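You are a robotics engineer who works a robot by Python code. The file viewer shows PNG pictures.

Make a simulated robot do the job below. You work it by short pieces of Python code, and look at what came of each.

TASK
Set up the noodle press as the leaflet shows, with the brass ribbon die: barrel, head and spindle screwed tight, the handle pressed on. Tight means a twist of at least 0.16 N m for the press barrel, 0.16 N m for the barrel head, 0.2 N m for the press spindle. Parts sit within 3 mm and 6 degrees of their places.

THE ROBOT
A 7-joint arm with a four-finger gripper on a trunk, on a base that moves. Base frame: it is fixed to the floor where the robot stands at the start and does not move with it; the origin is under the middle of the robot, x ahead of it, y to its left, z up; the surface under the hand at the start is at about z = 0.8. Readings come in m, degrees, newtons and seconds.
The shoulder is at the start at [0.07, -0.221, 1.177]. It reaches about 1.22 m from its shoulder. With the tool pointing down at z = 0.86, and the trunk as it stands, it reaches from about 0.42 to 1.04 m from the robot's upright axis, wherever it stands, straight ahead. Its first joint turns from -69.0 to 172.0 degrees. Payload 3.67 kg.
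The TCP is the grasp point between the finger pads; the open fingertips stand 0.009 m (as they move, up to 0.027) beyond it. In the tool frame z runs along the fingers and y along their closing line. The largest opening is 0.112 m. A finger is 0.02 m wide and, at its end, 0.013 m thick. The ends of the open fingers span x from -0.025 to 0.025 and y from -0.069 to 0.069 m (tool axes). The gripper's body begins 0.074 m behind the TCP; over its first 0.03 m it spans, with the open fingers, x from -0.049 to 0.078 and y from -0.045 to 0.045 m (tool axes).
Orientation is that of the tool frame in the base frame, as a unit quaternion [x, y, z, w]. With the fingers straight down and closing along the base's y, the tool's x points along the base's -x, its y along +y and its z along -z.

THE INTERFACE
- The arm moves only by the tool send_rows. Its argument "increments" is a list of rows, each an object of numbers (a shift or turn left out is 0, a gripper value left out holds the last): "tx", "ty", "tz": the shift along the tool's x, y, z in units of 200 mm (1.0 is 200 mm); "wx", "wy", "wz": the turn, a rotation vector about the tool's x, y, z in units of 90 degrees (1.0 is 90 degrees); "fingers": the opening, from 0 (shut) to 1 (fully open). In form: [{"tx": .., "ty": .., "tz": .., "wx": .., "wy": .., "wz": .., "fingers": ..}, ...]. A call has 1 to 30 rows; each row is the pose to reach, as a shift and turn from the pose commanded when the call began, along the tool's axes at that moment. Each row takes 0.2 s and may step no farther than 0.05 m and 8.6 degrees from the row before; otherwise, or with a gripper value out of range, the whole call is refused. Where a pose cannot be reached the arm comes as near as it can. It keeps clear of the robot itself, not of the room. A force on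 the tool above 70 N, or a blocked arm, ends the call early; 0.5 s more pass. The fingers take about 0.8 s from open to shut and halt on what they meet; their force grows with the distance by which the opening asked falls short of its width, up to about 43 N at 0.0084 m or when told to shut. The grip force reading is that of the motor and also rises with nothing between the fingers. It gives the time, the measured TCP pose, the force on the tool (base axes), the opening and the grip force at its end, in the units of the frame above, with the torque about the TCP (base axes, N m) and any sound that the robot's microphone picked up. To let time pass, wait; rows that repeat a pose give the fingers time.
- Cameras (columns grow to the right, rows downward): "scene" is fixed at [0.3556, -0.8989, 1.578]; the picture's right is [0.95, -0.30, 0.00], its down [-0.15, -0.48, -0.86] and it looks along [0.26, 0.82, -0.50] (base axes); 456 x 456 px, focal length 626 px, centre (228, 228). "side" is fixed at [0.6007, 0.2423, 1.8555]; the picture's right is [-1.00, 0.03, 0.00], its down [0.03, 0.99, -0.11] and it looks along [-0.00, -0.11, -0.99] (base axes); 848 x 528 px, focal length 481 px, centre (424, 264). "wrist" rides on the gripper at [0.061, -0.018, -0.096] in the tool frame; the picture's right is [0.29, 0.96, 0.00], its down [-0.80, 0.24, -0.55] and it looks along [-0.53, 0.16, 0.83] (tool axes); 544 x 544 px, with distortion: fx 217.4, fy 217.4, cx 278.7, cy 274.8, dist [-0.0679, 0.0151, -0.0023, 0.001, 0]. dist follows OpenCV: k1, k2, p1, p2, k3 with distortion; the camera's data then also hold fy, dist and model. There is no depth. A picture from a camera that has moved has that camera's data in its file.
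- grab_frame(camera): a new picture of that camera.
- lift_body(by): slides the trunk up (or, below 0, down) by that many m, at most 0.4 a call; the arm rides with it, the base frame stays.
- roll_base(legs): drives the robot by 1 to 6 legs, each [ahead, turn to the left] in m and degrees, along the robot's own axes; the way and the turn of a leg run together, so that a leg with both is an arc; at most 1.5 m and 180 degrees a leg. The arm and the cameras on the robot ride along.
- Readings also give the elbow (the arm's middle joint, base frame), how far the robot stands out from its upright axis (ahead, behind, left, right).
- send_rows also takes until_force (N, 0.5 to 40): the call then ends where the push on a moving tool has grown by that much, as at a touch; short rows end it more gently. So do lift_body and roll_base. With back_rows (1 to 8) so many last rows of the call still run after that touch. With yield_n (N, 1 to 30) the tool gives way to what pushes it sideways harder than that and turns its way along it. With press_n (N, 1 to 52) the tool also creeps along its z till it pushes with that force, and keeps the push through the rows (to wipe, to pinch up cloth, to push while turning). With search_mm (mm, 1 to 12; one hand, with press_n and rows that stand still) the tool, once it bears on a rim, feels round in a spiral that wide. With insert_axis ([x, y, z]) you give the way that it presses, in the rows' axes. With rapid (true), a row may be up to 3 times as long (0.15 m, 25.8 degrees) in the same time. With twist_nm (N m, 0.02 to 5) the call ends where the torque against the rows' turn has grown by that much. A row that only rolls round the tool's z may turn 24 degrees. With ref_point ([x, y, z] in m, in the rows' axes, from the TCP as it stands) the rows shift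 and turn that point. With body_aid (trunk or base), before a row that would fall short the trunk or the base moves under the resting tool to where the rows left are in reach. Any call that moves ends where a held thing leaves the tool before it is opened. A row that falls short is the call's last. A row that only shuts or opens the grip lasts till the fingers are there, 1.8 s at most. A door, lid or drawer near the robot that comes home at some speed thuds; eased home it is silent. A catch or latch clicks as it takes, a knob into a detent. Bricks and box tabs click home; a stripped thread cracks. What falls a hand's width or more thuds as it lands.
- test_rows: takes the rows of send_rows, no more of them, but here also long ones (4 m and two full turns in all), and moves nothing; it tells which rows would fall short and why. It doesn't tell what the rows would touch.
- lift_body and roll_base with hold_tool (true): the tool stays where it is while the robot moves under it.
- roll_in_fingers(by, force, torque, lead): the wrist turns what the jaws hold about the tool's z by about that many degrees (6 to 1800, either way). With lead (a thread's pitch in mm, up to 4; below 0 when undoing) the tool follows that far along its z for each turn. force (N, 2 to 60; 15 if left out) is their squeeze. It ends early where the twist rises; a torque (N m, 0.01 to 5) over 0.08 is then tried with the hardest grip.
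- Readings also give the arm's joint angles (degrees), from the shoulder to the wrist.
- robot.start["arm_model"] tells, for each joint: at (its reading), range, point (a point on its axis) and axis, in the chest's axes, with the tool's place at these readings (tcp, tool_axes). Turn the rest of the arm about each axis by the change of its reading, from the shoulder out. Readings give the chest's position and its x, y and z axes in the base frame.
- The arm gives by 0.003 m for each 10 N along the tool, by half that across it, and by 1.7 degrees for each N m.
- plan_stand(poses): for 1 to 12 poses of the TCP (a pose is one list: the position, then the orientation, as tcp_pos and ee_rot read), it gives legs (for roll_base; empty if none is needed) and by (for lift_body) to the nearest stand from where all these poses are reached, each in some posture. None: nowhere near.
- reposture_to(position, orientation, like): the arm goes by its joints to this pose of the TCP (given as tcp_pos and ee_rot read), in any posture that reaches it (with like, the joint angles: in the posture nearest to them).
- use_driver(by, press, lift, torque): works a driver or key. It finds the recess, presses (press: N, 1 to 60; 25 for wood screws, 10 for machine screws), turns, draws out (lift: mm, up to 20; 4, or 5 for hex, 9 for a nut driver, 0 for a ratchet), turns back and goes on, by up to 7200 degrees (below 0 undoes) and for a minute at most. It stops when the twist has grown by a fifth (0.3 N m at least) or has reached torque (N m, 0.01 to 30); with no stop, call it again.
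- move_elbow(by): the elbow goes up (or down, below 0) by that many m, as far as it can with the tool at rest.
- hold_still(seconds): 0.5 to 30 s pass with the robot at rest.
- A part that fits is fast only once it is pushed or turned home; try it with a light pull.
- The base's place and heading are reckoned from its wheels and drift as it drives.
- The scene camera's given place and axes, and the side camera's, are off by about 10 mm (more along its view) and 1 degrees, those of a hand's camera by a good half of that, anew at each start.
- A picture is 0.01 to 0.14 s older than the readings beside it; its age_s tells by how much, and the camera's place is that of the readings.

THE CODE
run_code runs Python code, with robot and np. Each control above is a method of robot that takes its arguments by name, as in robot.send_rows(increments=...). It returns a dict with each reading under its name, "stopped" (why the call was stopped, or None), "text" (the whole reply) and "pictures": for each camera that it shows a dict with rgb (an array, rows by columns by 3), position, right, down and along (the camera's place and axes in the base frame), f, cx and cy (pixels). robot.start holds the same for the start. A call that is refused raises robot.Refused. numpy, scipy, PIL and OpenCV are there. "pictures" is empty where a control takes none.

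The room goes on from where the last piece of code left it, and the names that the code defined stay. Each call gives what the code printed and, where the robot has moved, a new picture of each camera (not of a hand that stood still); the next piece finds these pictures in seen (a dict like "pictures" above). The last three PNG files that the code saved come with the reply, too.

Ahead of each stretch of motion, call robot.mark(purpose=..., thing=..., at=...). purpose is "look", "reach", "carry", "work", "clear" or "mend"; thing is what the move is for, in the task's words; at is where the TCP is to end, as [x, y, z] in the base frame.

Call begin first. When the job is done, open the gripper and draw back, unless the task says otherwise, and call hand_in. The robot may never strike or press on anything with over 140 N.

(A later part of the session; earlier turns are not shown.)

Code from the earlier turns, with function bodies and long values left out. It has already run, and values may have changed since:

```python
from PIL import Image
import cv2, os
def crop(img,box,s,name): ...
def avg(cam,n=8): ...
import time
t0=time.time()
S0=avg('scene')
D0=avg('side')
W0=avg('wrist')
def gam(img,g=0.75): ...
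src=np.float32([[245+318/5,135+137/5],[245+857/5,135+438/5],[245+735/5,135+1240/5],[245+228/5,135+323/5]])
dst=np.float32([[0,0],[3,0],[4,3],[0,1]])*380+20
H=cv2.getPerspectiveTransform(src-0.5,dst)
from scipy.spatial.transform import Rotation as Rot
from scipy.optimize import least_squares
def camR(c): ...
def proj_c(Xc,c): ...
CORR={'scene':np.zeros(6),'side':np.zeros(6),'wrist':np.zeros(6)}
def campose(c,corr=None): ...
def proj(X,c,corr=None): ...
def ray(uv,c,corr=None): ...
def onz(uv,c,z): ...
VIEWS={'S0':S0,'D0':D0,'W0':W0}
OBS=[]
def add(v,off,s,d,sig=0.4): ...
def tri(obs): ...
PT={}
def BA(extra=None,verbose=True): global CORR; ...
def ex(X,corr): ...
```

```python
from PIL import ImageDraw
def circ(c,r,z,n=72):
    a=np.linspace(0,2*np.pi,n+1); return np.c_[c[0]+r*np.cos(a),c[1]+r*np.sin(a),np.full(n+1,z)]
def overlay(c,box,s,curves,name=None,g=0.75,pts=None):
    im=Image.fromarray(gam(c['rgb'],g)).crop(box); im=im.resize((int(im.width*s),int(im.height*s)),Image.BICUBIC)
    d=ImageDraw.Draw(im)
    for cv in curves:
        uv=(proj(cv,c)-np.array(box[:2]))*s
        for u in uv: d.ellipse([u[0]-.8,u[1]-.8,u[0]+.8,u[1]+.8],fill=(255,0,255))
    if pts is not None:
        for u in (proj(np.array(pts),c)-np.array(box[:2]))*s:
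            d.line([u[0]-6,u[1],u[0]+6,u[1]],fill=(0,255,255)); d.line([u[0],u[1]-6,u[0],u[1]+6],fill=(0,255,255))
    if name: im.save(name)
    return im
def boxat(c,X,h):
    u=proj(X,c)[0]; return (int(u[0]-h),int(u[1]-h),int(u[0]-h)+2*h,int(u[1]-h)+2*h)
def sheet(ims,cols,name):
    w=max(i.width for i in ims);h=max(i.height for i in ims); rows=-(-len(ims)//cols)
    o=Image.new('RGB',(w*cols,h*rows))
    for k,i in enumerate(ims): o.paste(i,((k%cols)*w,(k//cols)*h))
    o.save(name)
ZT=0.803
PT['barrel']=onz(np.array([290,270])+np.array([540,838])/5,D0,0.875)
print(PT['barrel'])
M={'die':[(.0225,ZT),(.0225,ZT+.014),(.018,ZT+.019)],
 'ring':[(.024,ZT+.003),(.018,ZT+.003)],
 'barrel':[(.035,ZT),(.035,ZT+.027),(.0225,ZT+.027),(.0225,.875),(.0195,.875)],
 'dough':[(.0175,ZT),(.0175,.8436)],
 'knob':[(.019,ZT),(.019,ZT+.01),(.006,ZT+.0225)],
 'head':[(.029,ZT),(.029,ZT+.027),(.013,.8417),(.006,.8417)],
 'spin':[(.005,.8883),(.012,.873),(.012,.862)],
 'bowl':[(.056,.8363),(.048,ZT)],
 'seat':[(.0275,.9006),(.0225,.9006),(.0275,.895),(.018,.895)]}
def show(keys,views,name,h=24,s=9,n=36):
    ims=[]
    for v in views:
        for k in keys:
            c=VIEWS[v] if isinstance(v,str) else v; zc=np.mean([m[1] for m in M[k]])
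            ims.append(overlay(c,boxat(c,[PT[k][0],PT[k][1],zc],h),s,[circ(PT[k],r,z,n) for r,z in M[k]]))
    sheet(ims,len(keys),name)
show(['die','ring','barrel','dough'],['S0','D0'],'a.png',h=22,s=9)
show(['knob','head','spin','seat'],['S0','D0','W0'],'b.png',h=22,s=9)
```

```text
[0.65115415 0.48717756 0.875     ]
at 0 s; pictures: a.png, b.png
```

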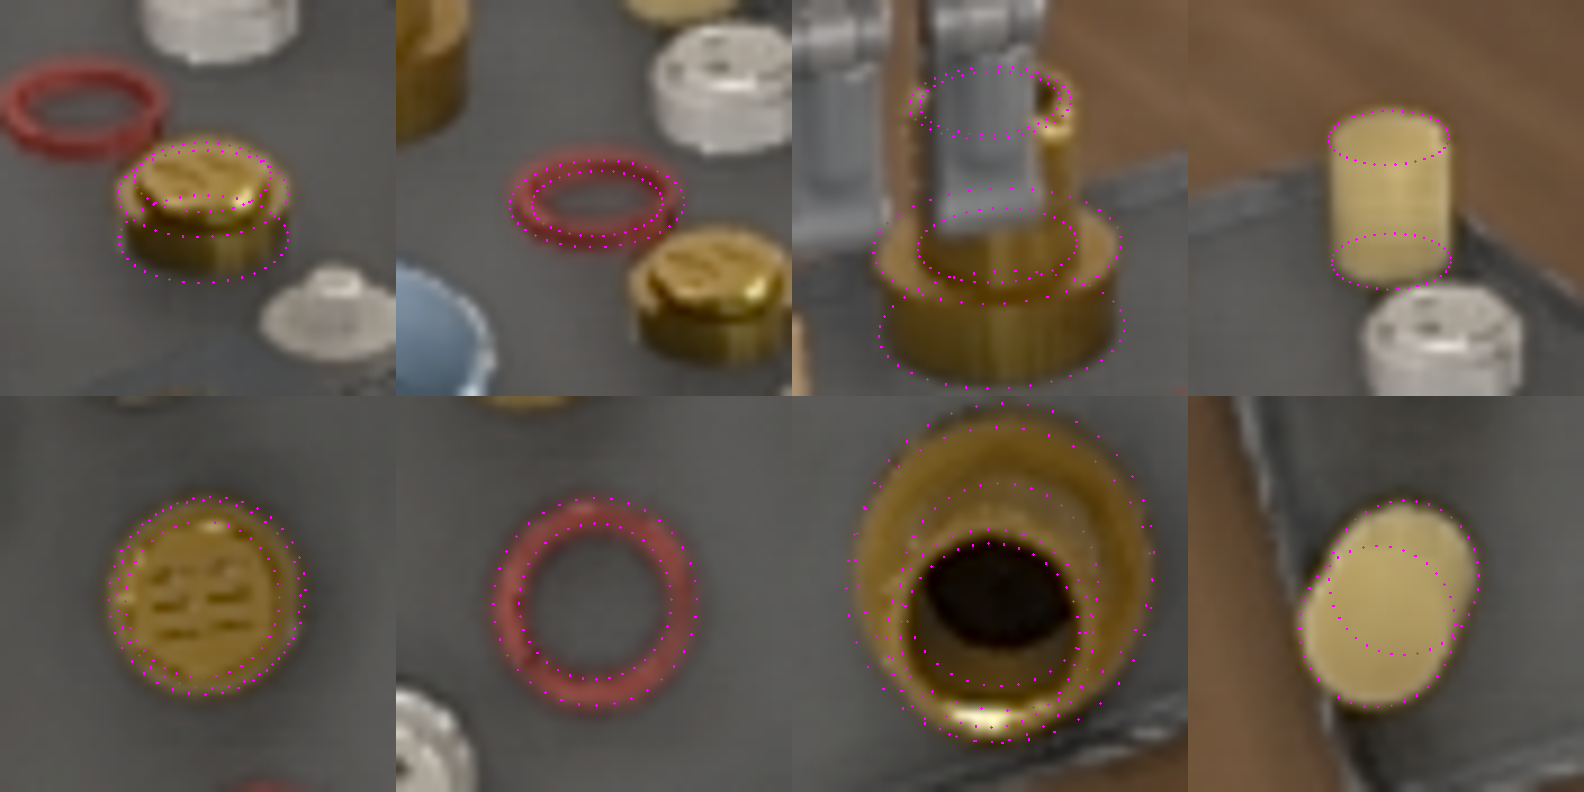

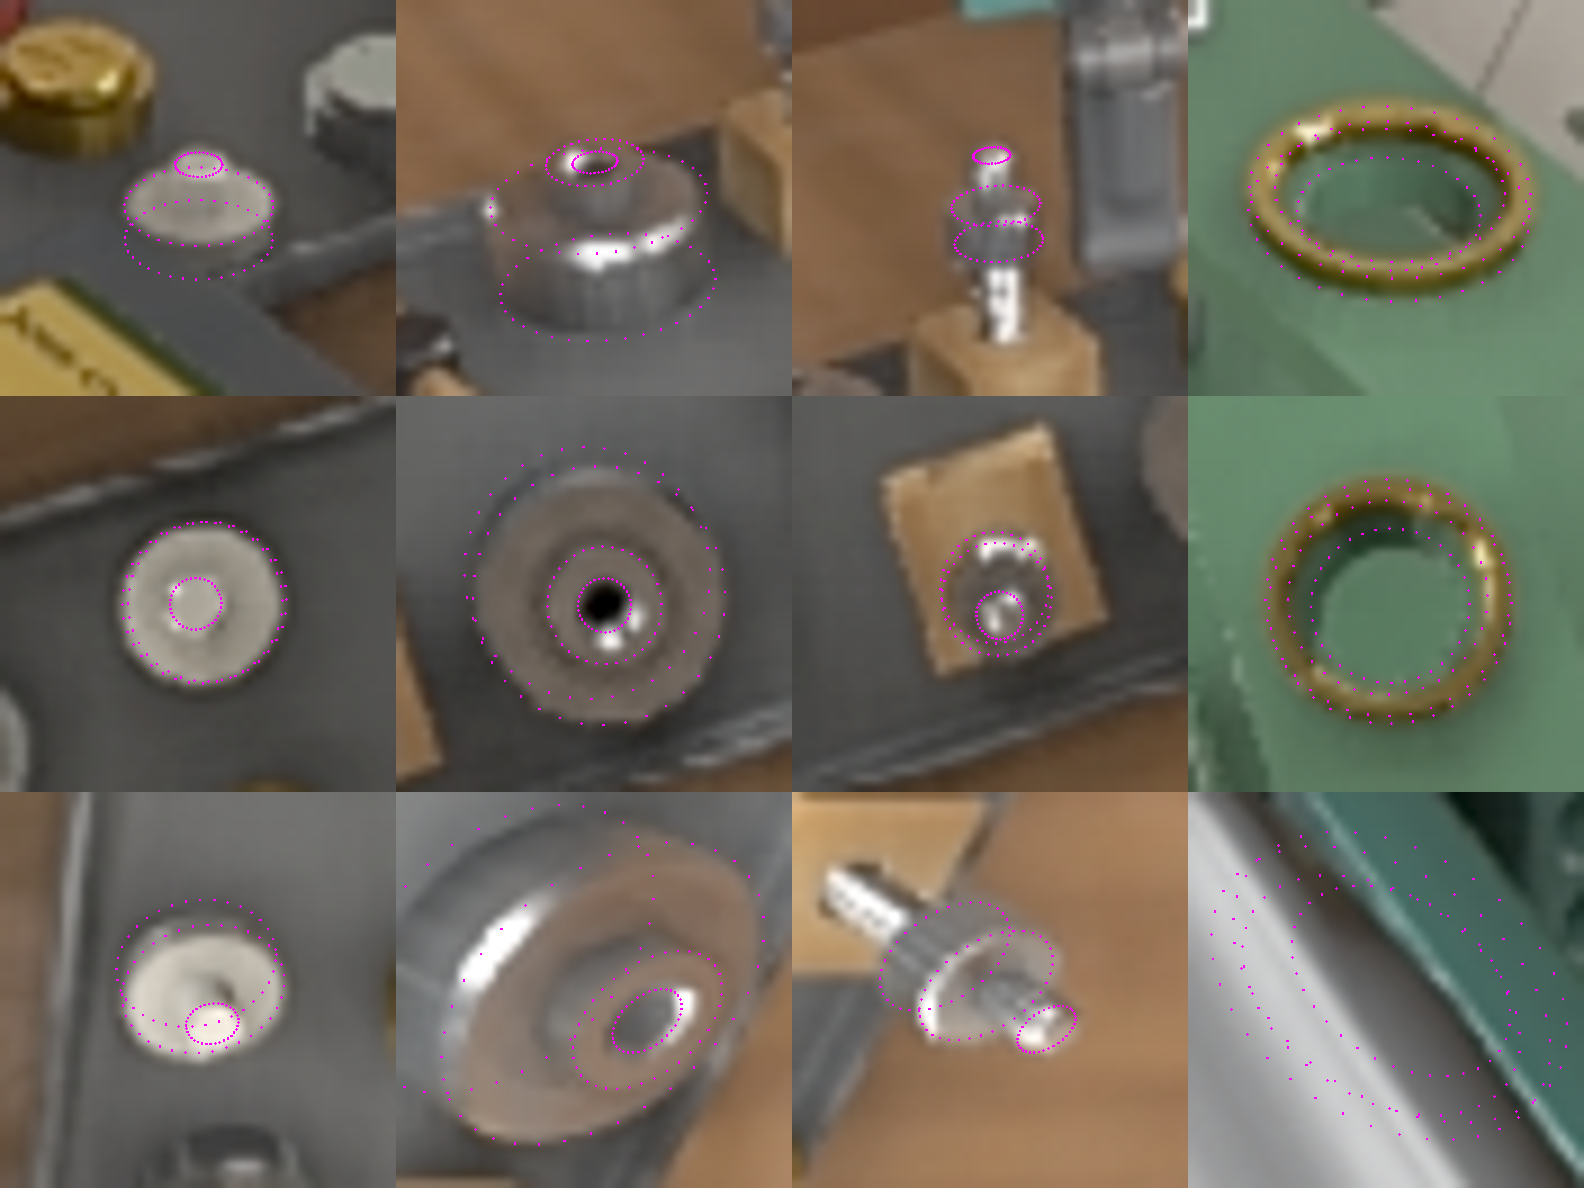

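```python
def Tof(r): return np.array(r['tcp_pos'],float),Rot.from_quat(r['ee_rot']).as_matrix()
last=robot.start
p0,R0=Tof(last); W0['tcp']=p0; W0['R']=R0
print(last['tcp_pos'],last['ee_rot'], (W0['position']-p0)@R0, R0.T@camR(W0))
tips=[[x,y,.009] for y in(-.056,.056) for x in(.025,.005,-.005,-.025)]
tw=np.array(tips)@R0.T+p0
overlay(W0,(140,175,220,295),10,[],'a.png',pts=tw,g=0.6)
overlay(W0,(340,235,470,375),9,[],'b.png',pts=tw,g=0.8)
overlay(S0,(100,60,210,210),8,[],'c.png',pts=tw)
```

```text
[0.545, 0.114, 1.077] [0.0, 1.0, -0.001, 0.0] [ 0.0596     -0.01759497 -0.09746501] [[ 0.28908756 -0.79706294 -0.53020662]
 [ 0.95730142  0.23980667  0.161452  ]
 [-0.00154032 -0.55424131  0.83235461]]
at 0 s; pictures: a.png, b.png, c.png
```

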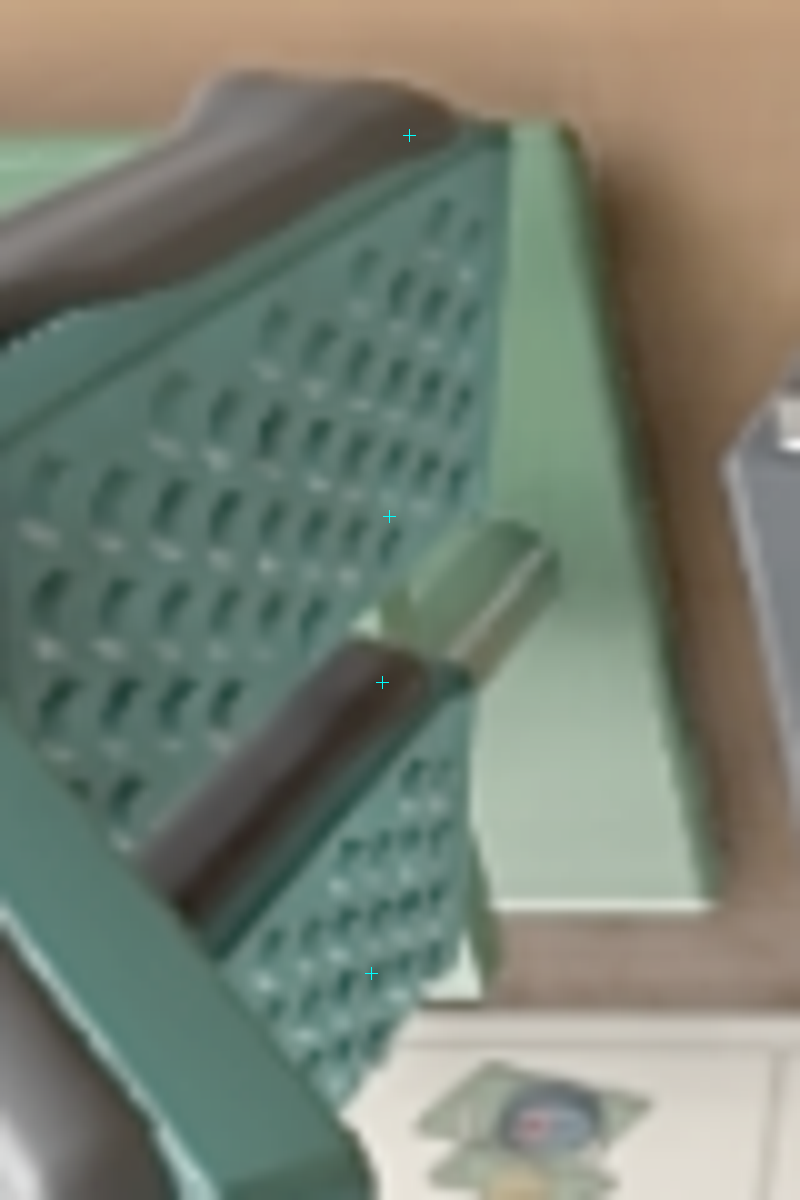

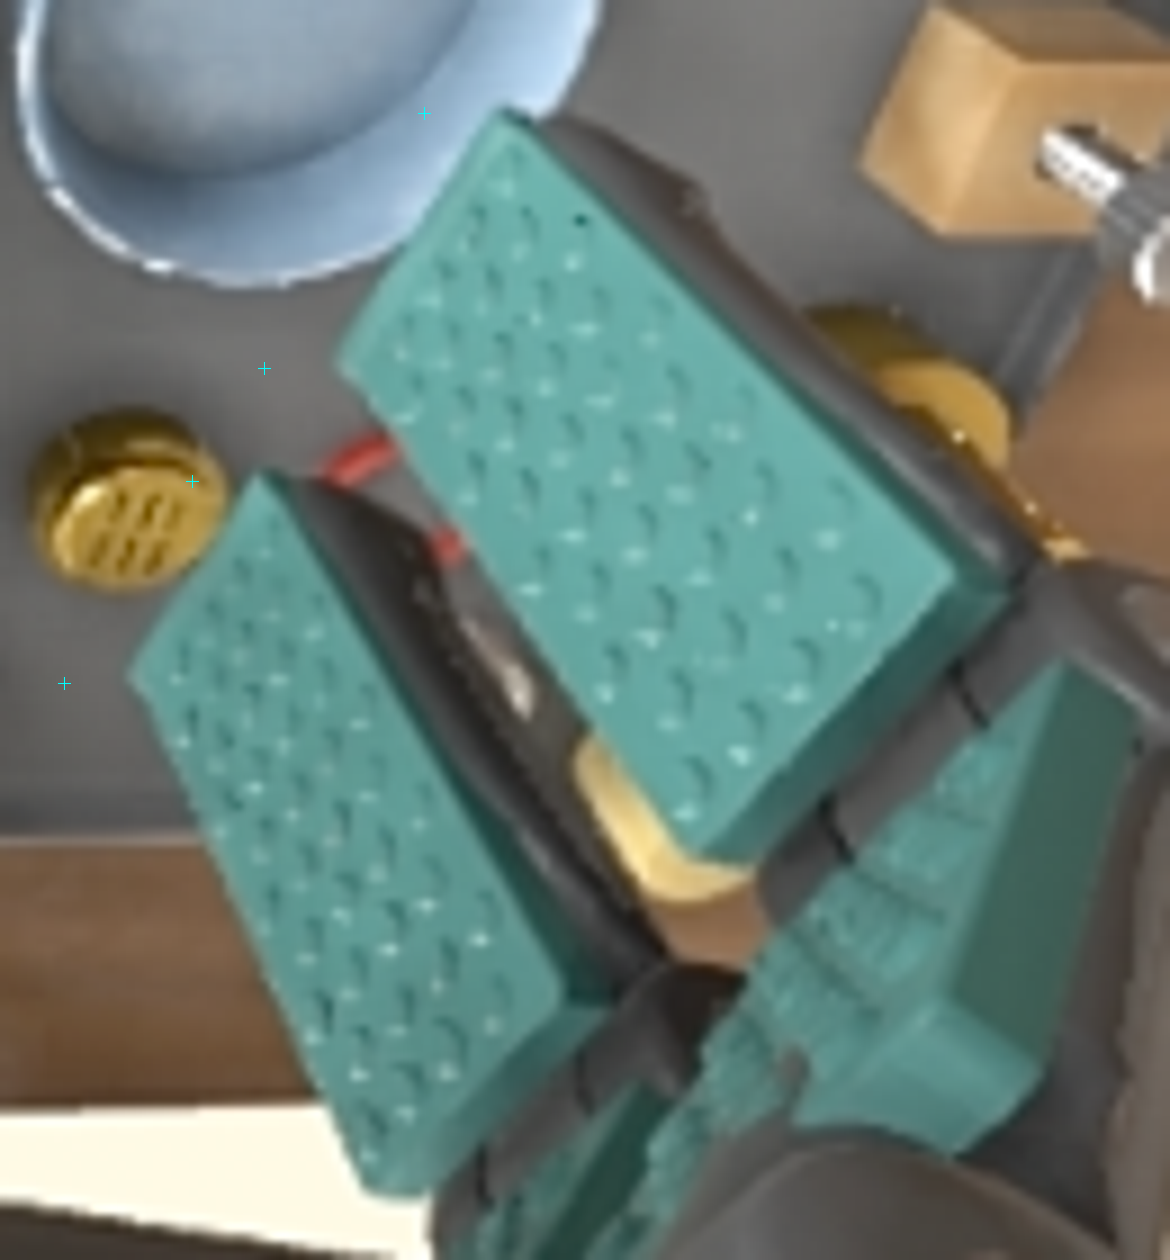

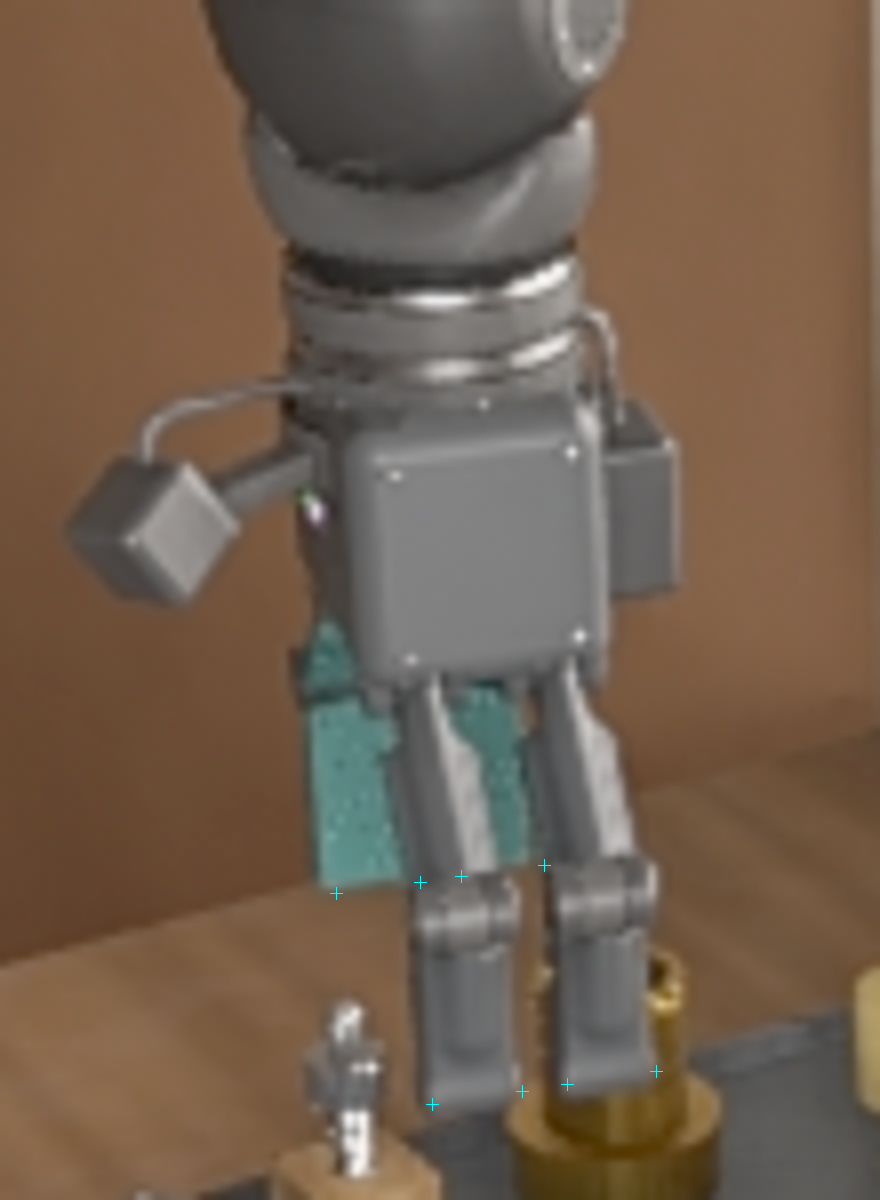

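```python
TOBS=[]
def addtool(v,off,s,lst,sig=0.5):
    for X,uv in lst: TOBS.append((v,np.array(X,float),np.array(off)+np.array(uv)/s,sig))
S0['tcp']=p0;S0['R']=R0
addtool('W0',(140,175),10,[((.025,-.056,.009),(512,135)),((.005,-.056,.009),(490,515)),((-.005,-.056,.009),(473,680)),((-.025,-.056,.009),(458,970))],0.7)
addtool('W0',(340,235),9,[((.025,.056,.009),(497,106)),((.005,.056,.009),(335,364)),((-.005,.056,.009),(261,474)),((-.025,.056,.009),(127,679))],0.5)
addtool('S0',(100,60),8,[((.025,.056,.009),(318,888)),((-.025,.056,.009),(528,862))],0.7)
def ex2(X,corr):
    r=ex(X,corr)
    for v,Xt,uv,sg in TOBS:
        c=VIEWS[v]; r+=list((proj(c['tcp']+c['R']@Xt,c,corr)[0]-uv)/sg)
    return r
BA(ex2)
for v,Xt,uv,sg in TOBS:
    c=VIEWS[v]; print(v,Xt,np.round(proj(c['tcp']+c['R']@Xt,c)[0]-uv,2))
```

```text
scene [ 4.3  1.9 -4.6] [-0.38 -0.14  0.33] sd [4.  4.4 9.8]
side [-1.   0.7  7.5] [-0.08  0.24 -0.45] sd [5.  4.7 6.3]
wrist [-4.7  0.2 -1.6] [-0.47 -0.3   0.48] sd [0.6 0.6 0.3]
ba_mm [ 0.6529 -0.2013  0.8118] sd [2.1 2.6 3.2] [('S0', 0.3), ('D0', 0.3), ('W0', 0.3)]
ba_mp [ 0.5978 -0.0145  0.8113] sd [1.6 1.4 3.2] [('S0', 0.3), ('D0', 0.5), ('W0', 0.7)]
ba_pm [ 0.7925 -0.1606  0.8115] sd [3.1 2.5 3.2] [('S0', 0.1), ('D0', 0.1)]
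ba_pp [0.7376 0.0264 0.8115] sd [2.6 1.4 3.3] [('D0', 0.2), ('W0', 0.2)]
boltm [ 0.7173 -0.1589  0.9011] sd [2.4 2.4 2.5] [('S0', 0.1), ('D0', 0.1)]
boltp [ 0.6753 -0.0168  0.901 ] sd [2.  1.6 2.5] [('S0', 0.2), ('D0', 0.3)]
bowl [0.5891 0.2919 0.8371] sd [1.6 2.5 3.3] [('S0', 0.1), ('D0', 0.0)]
br_mm [ 0.685  -0.1833  0.896 ] sd [2.2 2.5 2.5] [('S0', 0.2), ('D0', 0.2)]
br_mp [ 0.6357 -0.0128  0.8961] sd [1.7 1.5 2.5] [('S0', 0.1), ('D0', 0.2)]
br_pm [ 0.7559 -0.1621  0.896 ] sd [2.7 2.4 2.5] [('S0', 0.2), ('D0', 0.2)]
br_pp [0.7058 0.0083 0.8962] sd [2.2 1.6 2.5] [('S0', 0.3), ('D0', 0.2)]
c_mm [0.5816 0.0403 0.8746] sd [1.4 1.  2.7] [('S0', 0.4), ('W0', 0.3)]
c_mp [0.5577 0.1122 0.8748] sd [1.2 1.  2.7] [('S0', 0.1), ('W0', 0.1)]
c_pm [0.6802 0.0732 0.8755] sd [2.  1.1 2.7] [('S0', 0.3), ('D0', 0.1), ('W0', 0.2)]
c_pp [0.6575 0.1446 0.8751] sd [1.8 1.3 2.8] [('S0', 0.3), ('D0', 0.1), ('W0', 0.3)]
die [0.7153 0.3256 0.8229] sd [2.4 2.7 3.5] [('S0', 0.4), ('D0', 0.1), ('W0', 0.6)]
dough [0.7587 0.5076 0.8442] sd [3.  4.5 4. ] [('S0', 0.0), ('D0', 0.0)]
gdie [0.7943 0.2932 0.8227] sd [3.  2.6 3.5] [('S0', 0.2), ('D0', 0.2), ('W0', 0.3)]
head [0.5032 0.4373 0.8426] sd [1.3 3.8 3.4] [('S0', 0.1), ('D0', 0.2), ('W0', 0.1)]
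hub [0.4453 0.3874 0.8269] sd [1.4 3.3 3.6] [('S0', 0.3), ('D0', 0.2), ('W0', 0.3)]
knob [0.7304 0.2594 0.8263] sd [2.5 2.2 3.4] [('S0', 0.1), ('D0', 0.2), ('W0', 0.2)]
ring [0.7018 0.3946 0.8092] sd [2.4 3.5 3.9] [('S0', 0.0), ('D0', 0.0)]
sdie [0.753  0.4351 0.8227] sd [2.8 3.8 3.5] [('S0', 0.2), ('D0', 0.1)]
seat [ 0.6956 -0.0871  0.9014] sd [2.2 1.9 2.6] [('S0', 0.2), ('D0', 0.3)]
spin [0.5673 0.4591 0.889 ] sd [1.4 3.9 3. ] [('S0', 0.5), ('D0', 0.3), ('W0', 0.1)]
W0 [ 0.025 -0.056  0.009] [ 0.08 -0.04]
W0 [ 0.005 -0.056  0.009] [-0.45 -0.07]
W0 [-0.005 -0.056  0.009] [ 0.18 -0.01]
W0 [-0.025 -0.056  0.009] [-0.03  0.04]
W0 [0.025 0.056 0.009] [0.1  0.21]
W0 [0.005 0.056 0.009] [-0.1  -0.17]
W0 [-0.005  0.056  0.009] [-0.04  0.15]
W0 [-0.025  0.056  0.009] [ 0.15 -0.26]
S0 [0.025 0.056 0.009] [0.54 0.1 ]
S0 [-0.025  0.056  0.009] [ 0.18 -0.19]
at 0 s; pictures: none, as the robot has not moved
```

```python
from scipy.spatial.transform import Slerp
from scipy.interpolate import CubicSpline
RD=np.diag([-1.,1,-1])
def Ry(psi): return Rot.from_euler('z',psi,degrees=True).as_matrix()@RD
def yawof(R): return np.degrees(np.arctan2(-R[1,0],-R[0,0]))
TA=np.degrees(np.arctan2(*(PT['boltp']-PT['boltm'])[[1,0]]))-90
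U=np.array([np.cos(np.radians(TA)),np.sin(np.radians(TA)),0]);V=np.array([-U[1],U[0],0]);Z=np.array([0,0,1.])
print(TA)
FING=1.0
def rep(r):
    global last; last=r
    p,R=Tof(r)
    print('t',r['t'],'tcp',r['tcp_pos'],'yaw %.1f tilt %s'%(yawof(R),np.round(np.degrees(R[:2,2]),2)),'F',r['contact_force'],'T',r['torque'],'w',r['grip_width'],'gf',r['grip_force'],'stopped',r['stopped'],'J',r['joint angles'])
    keys=('t:','tcp_pos','ee_rot','contact_force','torque','grip_width','grip_force','joint angles','elbow','trunk travel','robot x','stands out','chest')
    ex_=[l for l in r['text'].split('\n') if not l.startswith(keys)]
    if ex_: print('  |',' | '.join(ex_))
    return r
def torows(poses,fing=None):
    p,R=Tof(last); rows=[]
    for i,(q,Q) in enumerate(poses):
        t=R.T@(np.array(q)-p)/0.2; w=Rot.from_matrix(R.T@Q).as_rotvec()/(np.pi/2)
        row=dict(tx=t[0],ty=t[1],tz=t[2],wx=w[0],wy=w[1],wz=w[2])
        if fing is not None and fing[i] is not None: row['fingers']=float(np.clip(fing[i],0,1))
        rows.append({k:float(v) for k,v in row.items()})
    return rows
def plan(wps,R1=None,vmax=0.04,wmax=7.5,blend=0.04,rspan=(0,1),nmin=2):
    # polyline with rounded corners, eased timing
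    p,R=Tof(last); R1=R if R1 is None else R1
    P=[p]+[np.array(w,float) for w in wps]; pts=[P[0]]
    for i in range(1,len(P)-1):
        a,b,c=P[i-1],P[i],P[i+1]; la=np.linalg.norm(b-a); lc=np.linalg.norm(c-b)
        ra=min(blend,la*(1 if i==1 else .5)*.9); rc=min(blend,lc*(1 if i==len(P)-2 else .5)*.9)
        s=b+(a-b)/la*ra; e=b+(c-b)/lc*rc
        pts+=[(1-t)**2*s+2*t*(1-t)*b+t*t*e for t in np.linspace(0,1,12)]
    pts.append(P[-1]); pts=np.array(pts)
    L=np.r_[0,np.cumsum(np.linalg.norm(np.diff(pts,axis=0),axis=1)+1e-9)]
    rv=Rot.from_matrix(R.T@R1).as_rotvec(); ang=np.degrees(np.linalg.norm(rv))
    for n in range(nmin,200):
        k=np.arange(n)+.5; v=np.minimum(1,np.minimum(k,n-k)/2.5); s=np.cumsum(v)/v.sum()
        a=np.clip((s-rspan[0])/(rspan[1]-rspan[0]),0,1)
        if np.diff(np.r_[0,s]).max()*L[-1]<=vmax and np.diff(np.r_[0,a]).max()*ang<=wmax: break
    return [(np.array([np.interp(si*L[-1],L,pts[:,j]) for j in range(3)]),R@Rot.from_rotvec(rv*ai).as_matrix()) for si,ai in zip(s,a)],s
def go(wps,R1=None,w=None,fspan=(0,0.8),test=False,kw={},**k):
    global FING
    poses,s=plan(wps,R1,**k); fing=None
    if w is not None:
        f1=w/0.112; f0=min(1,last['grip_width']/0.112)
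        fing=[None if si<fspan[0] else f0+(f1-f0)*min(1,(si-fspan[0])/(fspan[1]-fspan[0])) for si in s]
    assert len(poses)<=30,len(poses)
    rows=torows(poses,fing)
    if test: print(robot.test_rows(increments=rows)['text']); return
    return rep(robot.send_rows(increments=rows,**kw))
def snap(tag,cams=('wrist',),n=3):
    for cam in cams:
        c=avg(cam,n); c['name']=cam; c['tcp'],c['R']=Tof(last); c['w']=last['grip_width']
        VIEWS[{'wrist':'W','scene':'S','side':'D'}[cam]+str(tag)]=c
        if cam=='wrist': print('mount',np.round((c['position']-c['tcp'])@c['R'],4),'age',c['age_s'])
tgt=[PT['die'][0],PT['die'][1],0.885]
go([[tgt[0]-.01,tgt[1]-.01,0.96],tgt],Ry(TA),w=0.058,test=True)
robot.mark(purpose='reach',thing='brass ribbon die',at=[tgt[0],tgt[1],0.836])
go([[tgt[0]-.01,tgt[1]-.01,0.96],tgt],Ry(TA),w=0.058)
snap(1,('wrist','scene','side'))
crop(gam(VIEWS['W1']['rgb'],.85),(100,60,460,380),4,'a.png')
```

```text
16.482292043518967
every row is in reach
t 2.9 tcp [0.7168, 0.3258, 0.8843] yaw 16.6 tilt [0.1  0.13] F [-0.2, -0.3, 0.4] T [0.0, 0.01, -0.02] w 0.0587 gf 0.1 stopped None J [114.0, -17.2, 47.5, 72.7, -45.6, -55.9, 49.9]
  | joints allow a turn about the tool's z of: [60.0, -230.0]
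mount [ 0.0594 -0.0174 -0.0962] age 0.091
at 3 s; pictures: scene, wrist, side, a.png
```

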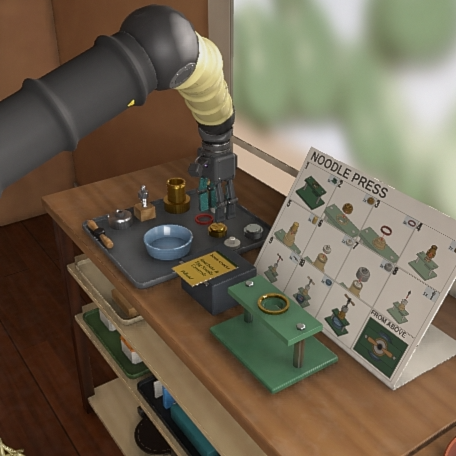

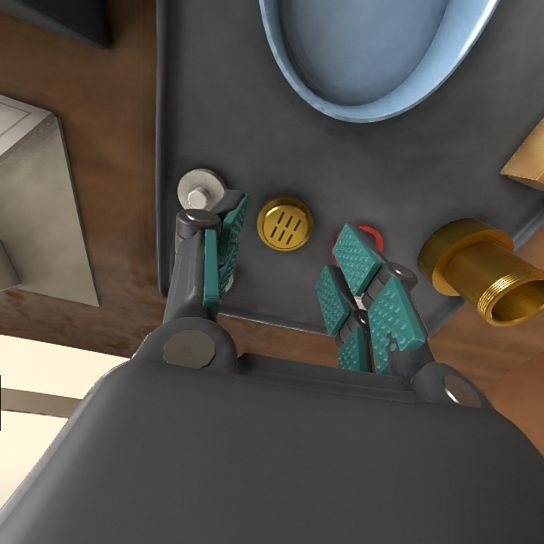

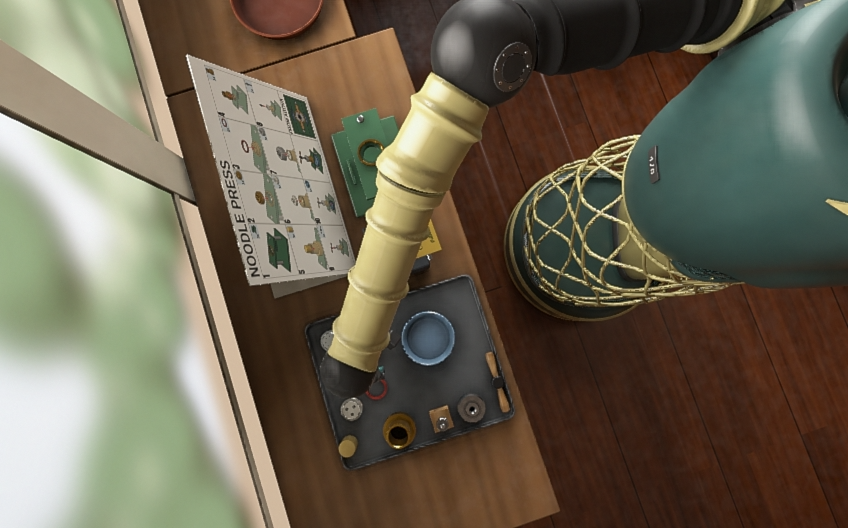

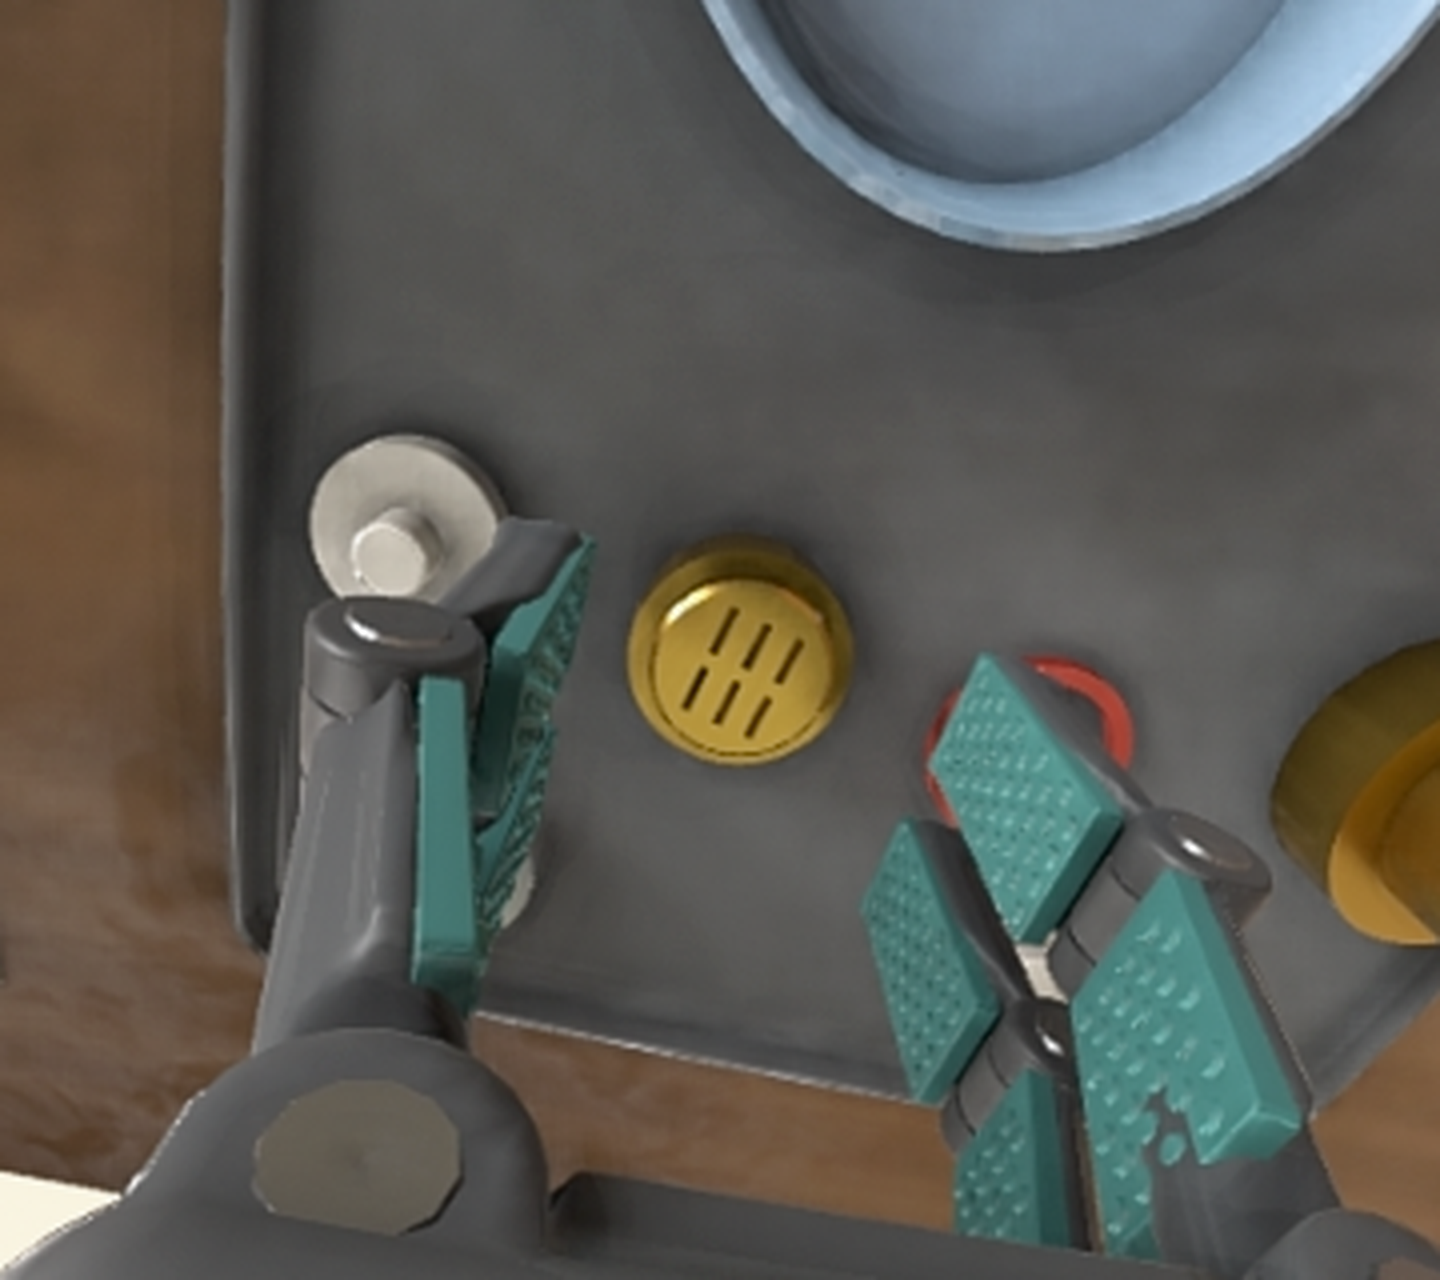

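```python
print(last['text'])
add('W1',(100,60),4,dict(die=(743,669),knob=(392,559)),0.3)
def tipfit(v,off,s,lst):
    c=VIEWS[v]
    def f(x): return np.concatenate([proj(c['tcp']+c['R']@np.array([px+x[2],sy*x[0]+x[3],x[1]]),c)[0]-(np.array(off)+np.array(uv)/s) for px,sy,uv in lst])
    r=least_squares(f,[c['w']/2,.02,0,0]); print('half,z,dx,dy',np.round(r.x*1e3,1),np.round(r.fun,1))
tipfit('W1',(100,60),4,[(.025,1,(983,653)),(.005,1,(930,764)),(-.005,1,(901,821)),(-.025,1,(861,909)),(.025,-1,(596,540))])
BA(ex2)
for k in ('W0','W1'):
    c=VIEWS[k]; print((c['position']-c['tcp'])@c['R'], Rot.from_matrix(c['R'].T@camR(c)).as_rotvec(degrees=True))
crop(gam(VIEWS['S1']['rgb']),(150,150,270,260),10,'a.png')
crop(gam(VIEWS['W1']['rgb']),(404,200,544,340),8,'b.png')
```

```text
t: 2.9
tcp_pos: [0.7168, 0.3258, 0.8843]
ee_rot: [-0.144, 0.99, 0.001, 0.001]
contact_force: [-0.2, -0.3, 0.4]
torque: [0.0, 0.01, -0.02]
grip_width: 0.0587
grip_force: 0.1
joint angles: [114.0, -17.2, 47.5, 72.7, -45.6, -55.9, 49.9]
elbow: [0.526, -0.0447, 1.3522]
joints allow a turn about the tool's z of: [60.0, -230.0]
trunk travel left (down, up): [-0.625, 0.215]
robot x, y, heading: [0.0025, 0.0026, -0.1]
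stands out: [0.777, 0.28, 0.391, 0.305]
chest position: [-0.0006, 0.001, 1.1769]
chest axes: [[1.0, 0.0001, 0.0002], [-0.0001, 1.0, -0.0002], [-0.0002, 0.0002, 1.0]]
half,z,dx,dy [29.2 25.6 -0.  -0.3] [-0.1 -0.2 -0.4  0.7  0.8 -0.7 -0.2  0.2  0.  -0. ]
scene [  3.2   2.4 -15.1] [-0.39 -0.    0.21] sd [3.3 4.3 6.4]
side [-0.5  0.6  0.9] [-0.13  0.12 -0.4 ] sd [4.9 4.7 3.3]
wrist [-4.6 -0.2 -1.7] [-0.66 -0.34  0.48] sd [0.4 0.4 0.3]
ba_mm [ 0.6551 -0.2037  0.8089] sd [1.3 2.2 1.9] [('S0', 0.3), ('D0', 0.3), ('W0', 0.3)]
ba_mp [ 0.5995 -0.0153  0.8085] sd [1.1 1.3 1.9] [('S0', 0.3), ('D0', 0.5), ('W0', 0.7)]
ba_pm [ 0.7961 -0.1627  0.8086] sd [1.8 2.2 2. ] [('S0', 0.1), ('D0', 0.1)]
ba_pp [0.7408 0.0259 0.8086] sd [1.4 1.3 2. ] [('D0', 0.2), ('W0', 0.2)]
boltm [ 0.7199 -0.1609  0.8993] sd [1.5 2.  1.8] [('S0', 0.1), ('D0', 0.1)]
boltp [ 0.6775 -0.0177  0.8992] sd [1.2 1.5 1.7] [('S0', 0.2), ('D0', 0.2)]
bowl [0.591  0.294  0.8342] sd [1.  1.3 2.4] [('S0', 0.0), ('D0', 0.0)]
br_mm [ 0.6872 -0.1856  0.8941] sd [1.5 2.1 1.7] [('S0', 0.2), ('D0', 0.2)]
br_mp [ 0.6375 -0.0136  0.8942] sd [1.2 1.5 1.7] [('S0', 0.2), ('D0', 0.2)]
br_pm [ 0.7588 -0.1642  0.8942] sd [1.6 2.1 1.7] [('S0', 0.1), ('D0', 0.1)]
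br_pp [0.7084 0.0076 0.8944] sd [1.3 1.5 1.7] [('S0', 0.3), ('D0', 0.2)]
c_mm [0.583  0.04   0.8723] sd [1.  0.9 1.9] [('S0', 0.5), ('W0', 0.3)]
c_mp [0.5589 0.1124 0.8725] sd [0.8 0.8 2.1] [('S0', 0.1), ('W0', 0.1)]
c_pm [0.6825 0.0731 0.8733] sd [1.1 1.  1.9] [('S0', 0.3), ('D0', 0.1), ('W0', 0.2)]
c_pp [0.6597 0.1452 0.8728] sd [1.  0.9 2. ] [('S0', 0.3), ('D0', 0.1), ('W0', 0.3)]
die [0.7186 0.3276 0.8203] sd [0.8 0.6 2.5] [('S0', 0.5), ('D0', 0.2), ('W0', 0.6), ('W1', 0.0)]
dough [0.7624 0.5117 0.8416] sd [1.7 2.1 3.2] [('S0', 0.0), ('D0', 0.0)]
gdie [0.7982 0.2952 0.8201] sd [1.5 1.1 2.5] [('S0', 0.2), ('D0', 0.2), ('W0', 0.3)]
head [0.5043 0.4409 0.8394] sd [0.8 1.9 2.4] [('S0', 0.1), ('D0', 0.2), ('W0', 0.1)]
hub [0.4459 0.3905 0.8233] sd [0.9 1.7 2.5] [('S0', 0.3), ('D0', 0.2), ('W0', 0.3)]
knob [0.7339 0.2615 0.8232] sd [0.8 0.5 1.9] [('S0', 0.1), ('D0', 0.3), ('W0', 0.2), ('W1', 0.0)]
ring [0.7049 0.3976 0.8062] sd [1.3 1.6 2.9] [('S0', 0.0), ('D0', 0.0)]
sdie [0.7565 0.4384 0.8201] sd [1.5 1.6 2.5] [('S0', 0.2), ('D0', 0.1)]
seat [ 0.698  -0.0885  0.8996] sd [1.4 1.7 1.9] [('S0', 0.2), ('D0', 0.2)]
spin [0.5688 0.4628 0.8864] sd [0.9 1.8 2.3] [('S0', 0.5), ('D0', 0.3), ('W0', 0.1)]
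[ 0.0596     -0.01759497 -0.09746501] [-28.95870782 -21.39113608  70.98588774]
[ 0.05944824 -0.01736615 -0.09616446] [-28.8967716  -21.56506366  71.13673966]
at 3 s; pictures: a.png, b.png
```

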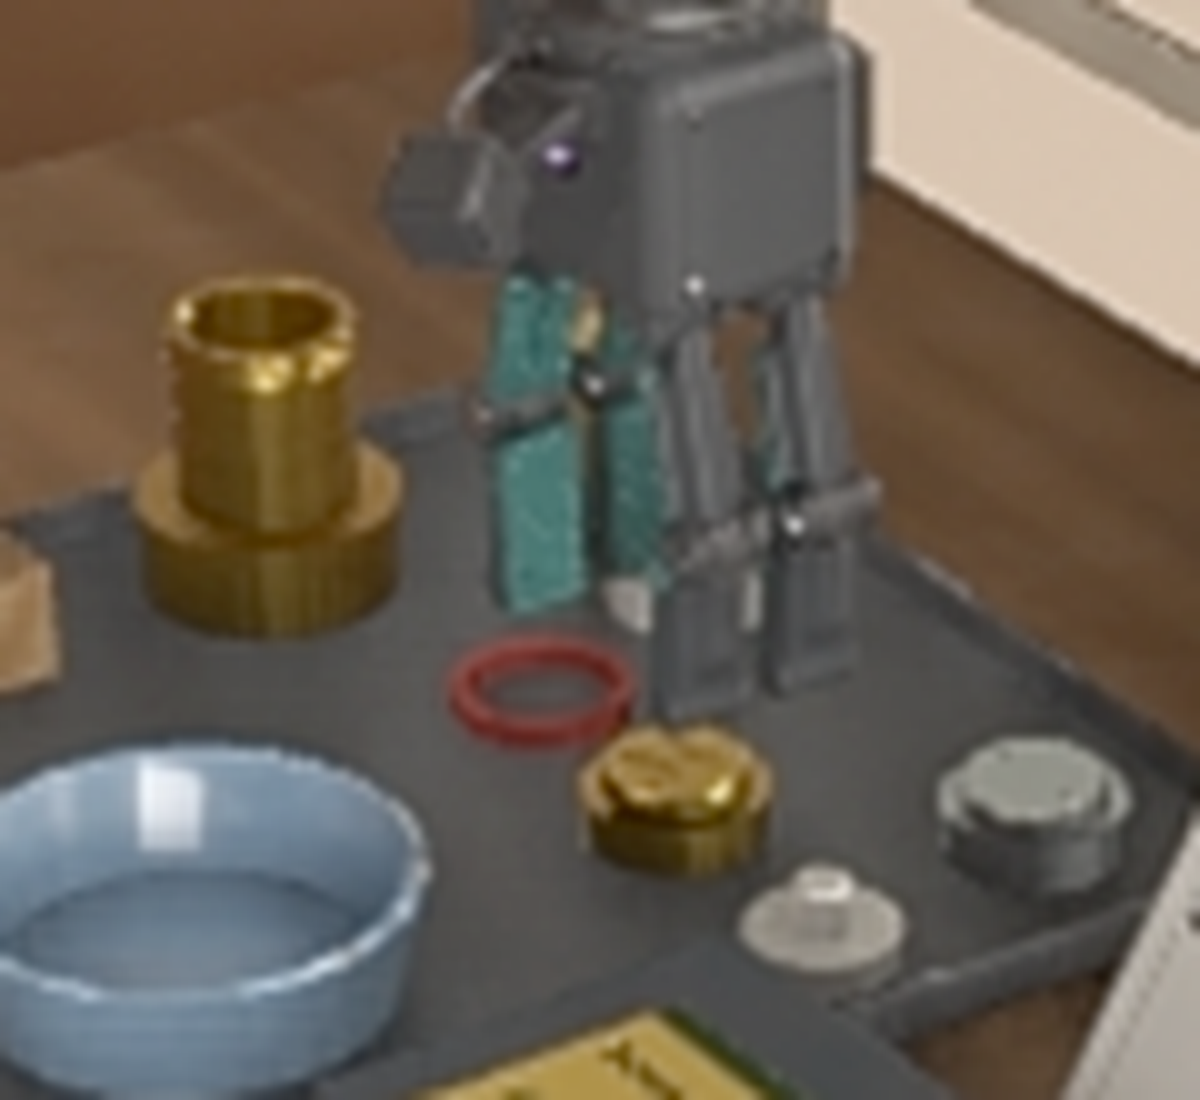

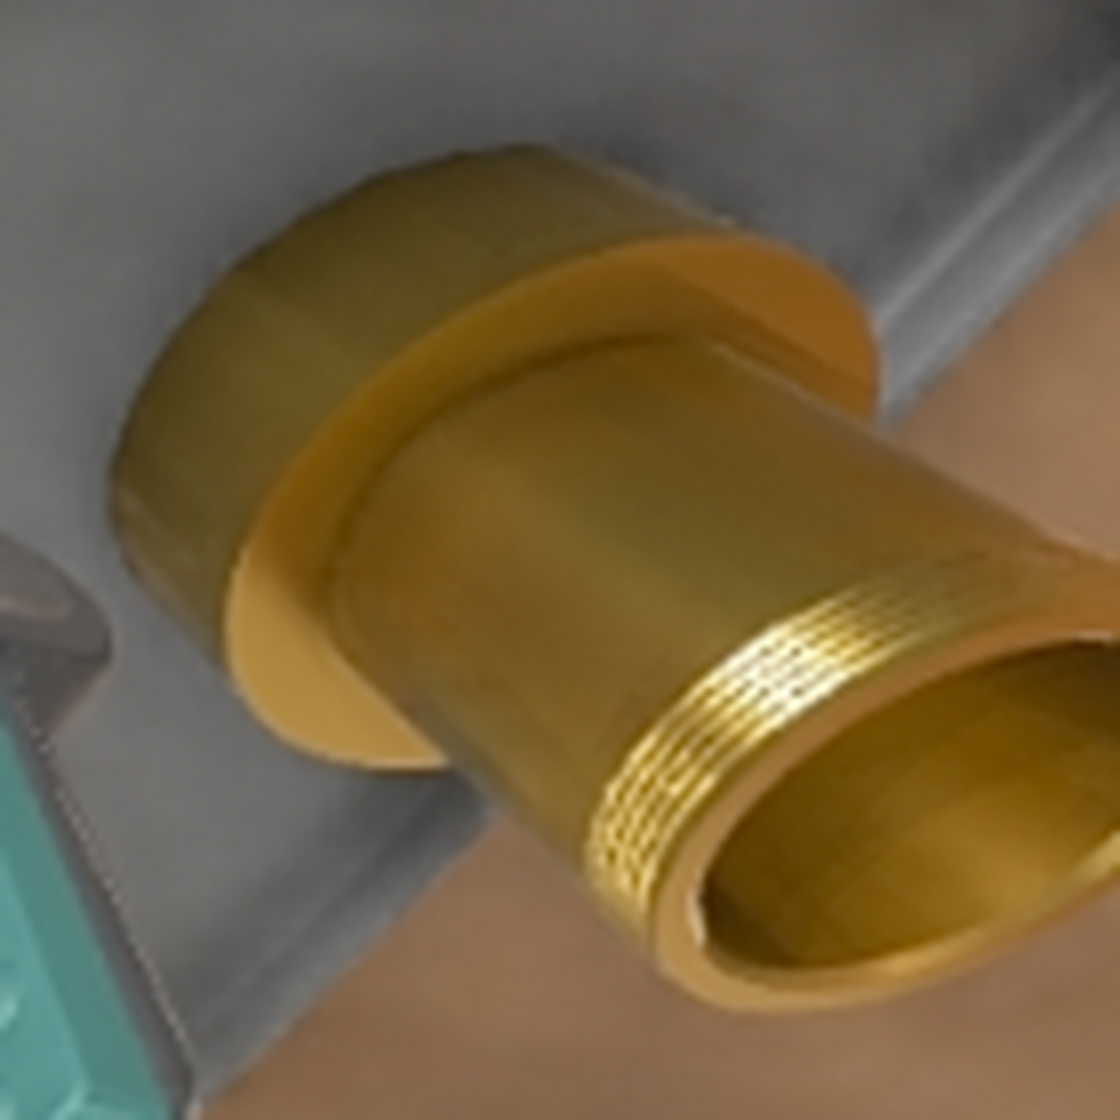

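```python
from scipy.ndimage import map_coordinates, gaussian_filter
def tipz(w): return 0.027-0.05+np.sqrt(0.05**2-(w/2-0.0176)**2)
def rays(uv,c,corr=None):
    p,R=campose(c,corr); uv=np.atleast_2d(np.array(uv,float))
    if 'dist' in c:
        K=np.array([[c['f'],0,c['cx']],[0,c['f'],c['cy']],[0,0,1]])
        n=cv2.undistortPointsIter(uv[:,None,:],K,np.array(c['dist']),None,None,(3,50,1e-9))[:,0]
    else: n=(uv-[c['cx'],c['cy']])/c['f']
    return p,np.c_[n,np.ones(len(n))]@R.T
def edges(c,ctr,r,z,arcs=((0,360),),k=2.0,step=6,sg=0.6,thr=4):
    img=gaussian_filter(gam(c['rgb'],.7).astype(float),(sg,sg,0)); out=[]
    for a0,a1 in arcs:
        for a in np.radians(np.arange(a0,a1,step)):
            f=lambda a,r:proj([ctr[0]+r*np.cos(a),ctr[1]+r*np.sin(a),z],c)[0]
            u=f(a,r); t=f(a+.01,r)-u; t/=np.linalg.norm(t); n=np.array([t[1],-t[0]])
            ss=np.arange(-k-.5,k+.51,.1); pr=0
            for o in(-.7,0,.7):
                q=u+ss[:,None]*n+o*t-.5
                if q.min()<0 or q[:,0].max()>img.shape[1]-1 or q[:,1].max()>img.shape[0]-1: pr=None;break
                y0,x0=max(int(u[1])-12,0),max(int(u[0])-12,0); sub=img[y0:y0+25,x0:x0+25]
                pr=pr+np.stack([map_coordinates(sub[...,j],[q[:,1]-y0,q[:,0]-x0],order=3,mode='nearest') for j in range(3)],1)/3
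            if pr is None: continue
            g=np.linalg.norm(pr[10:]-pr[:-10],axis=1); i=g.argmax()
            if 0<i<len(g)-1 and g[i]>thr: out.append(u+ss[i+5]*n)
    return np.array(out)
def circres(uv,c,ctr,r,z,corr=None):
    p,d=rays(uv,c,corr); X=p+d*((z-p[2])/d[:,2])[:,None]
    a=np.arctan2(X[:,1]-ctr[1],X[:,0]-ctr[0])
    f=lambda a:proj(np.c_[ctr[0]+r*np.cos(a),ctr[1]+r*np.sin(a),np.full(len(a),z)],c,corr)
    u=f(a); t=f(a+.002)-f(a-.002); t/=np.linalg.norm(t,axis=1)[:,None]
    return (uv-u)[:,0]*t[:,1]-(uv-u)[:,1]*t[:,0]
def camaz(c,ctr): 
    p,_=campose(c); return np.degrees(np.arctan2(p[1]-ctr[1],p[0]-ctr[0]))
ZT=0.802
PT['barrel']=onz(np.array([290,270])+np.array([540,838])/5,D0,0.874); print(PT['barrel'])
M['die']=[(.0222,ZT),(.0222,ZT+.013),(.017,ZT+.0183)]
M['barrel']=[(.034,ZT),(.034,ZT+.026),(.023,ZT+.026),(.0235,.874),(.0195,.874)]
M['knob']=[(.019,ZT),(.019,ZT+.009),(.0062,ZT+.0212)]
M['ring']=[(.0235,ZT+.003),(.018,ZT+.003)]
show(['die','knob','ring'],['W1'],'a.png',h=36,s=7,n=72)
show(['barrel'],['W1'],'b.png',h=75,s=7,n=72)
show(['barrel','die','knob'],['S1','D1'],'c.png',h=24,s=10,n=48)
```

```text
[0.65630307 0.48477029 0.874     ]
at 3 s; pictures: a.png, b.png, c.png
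```

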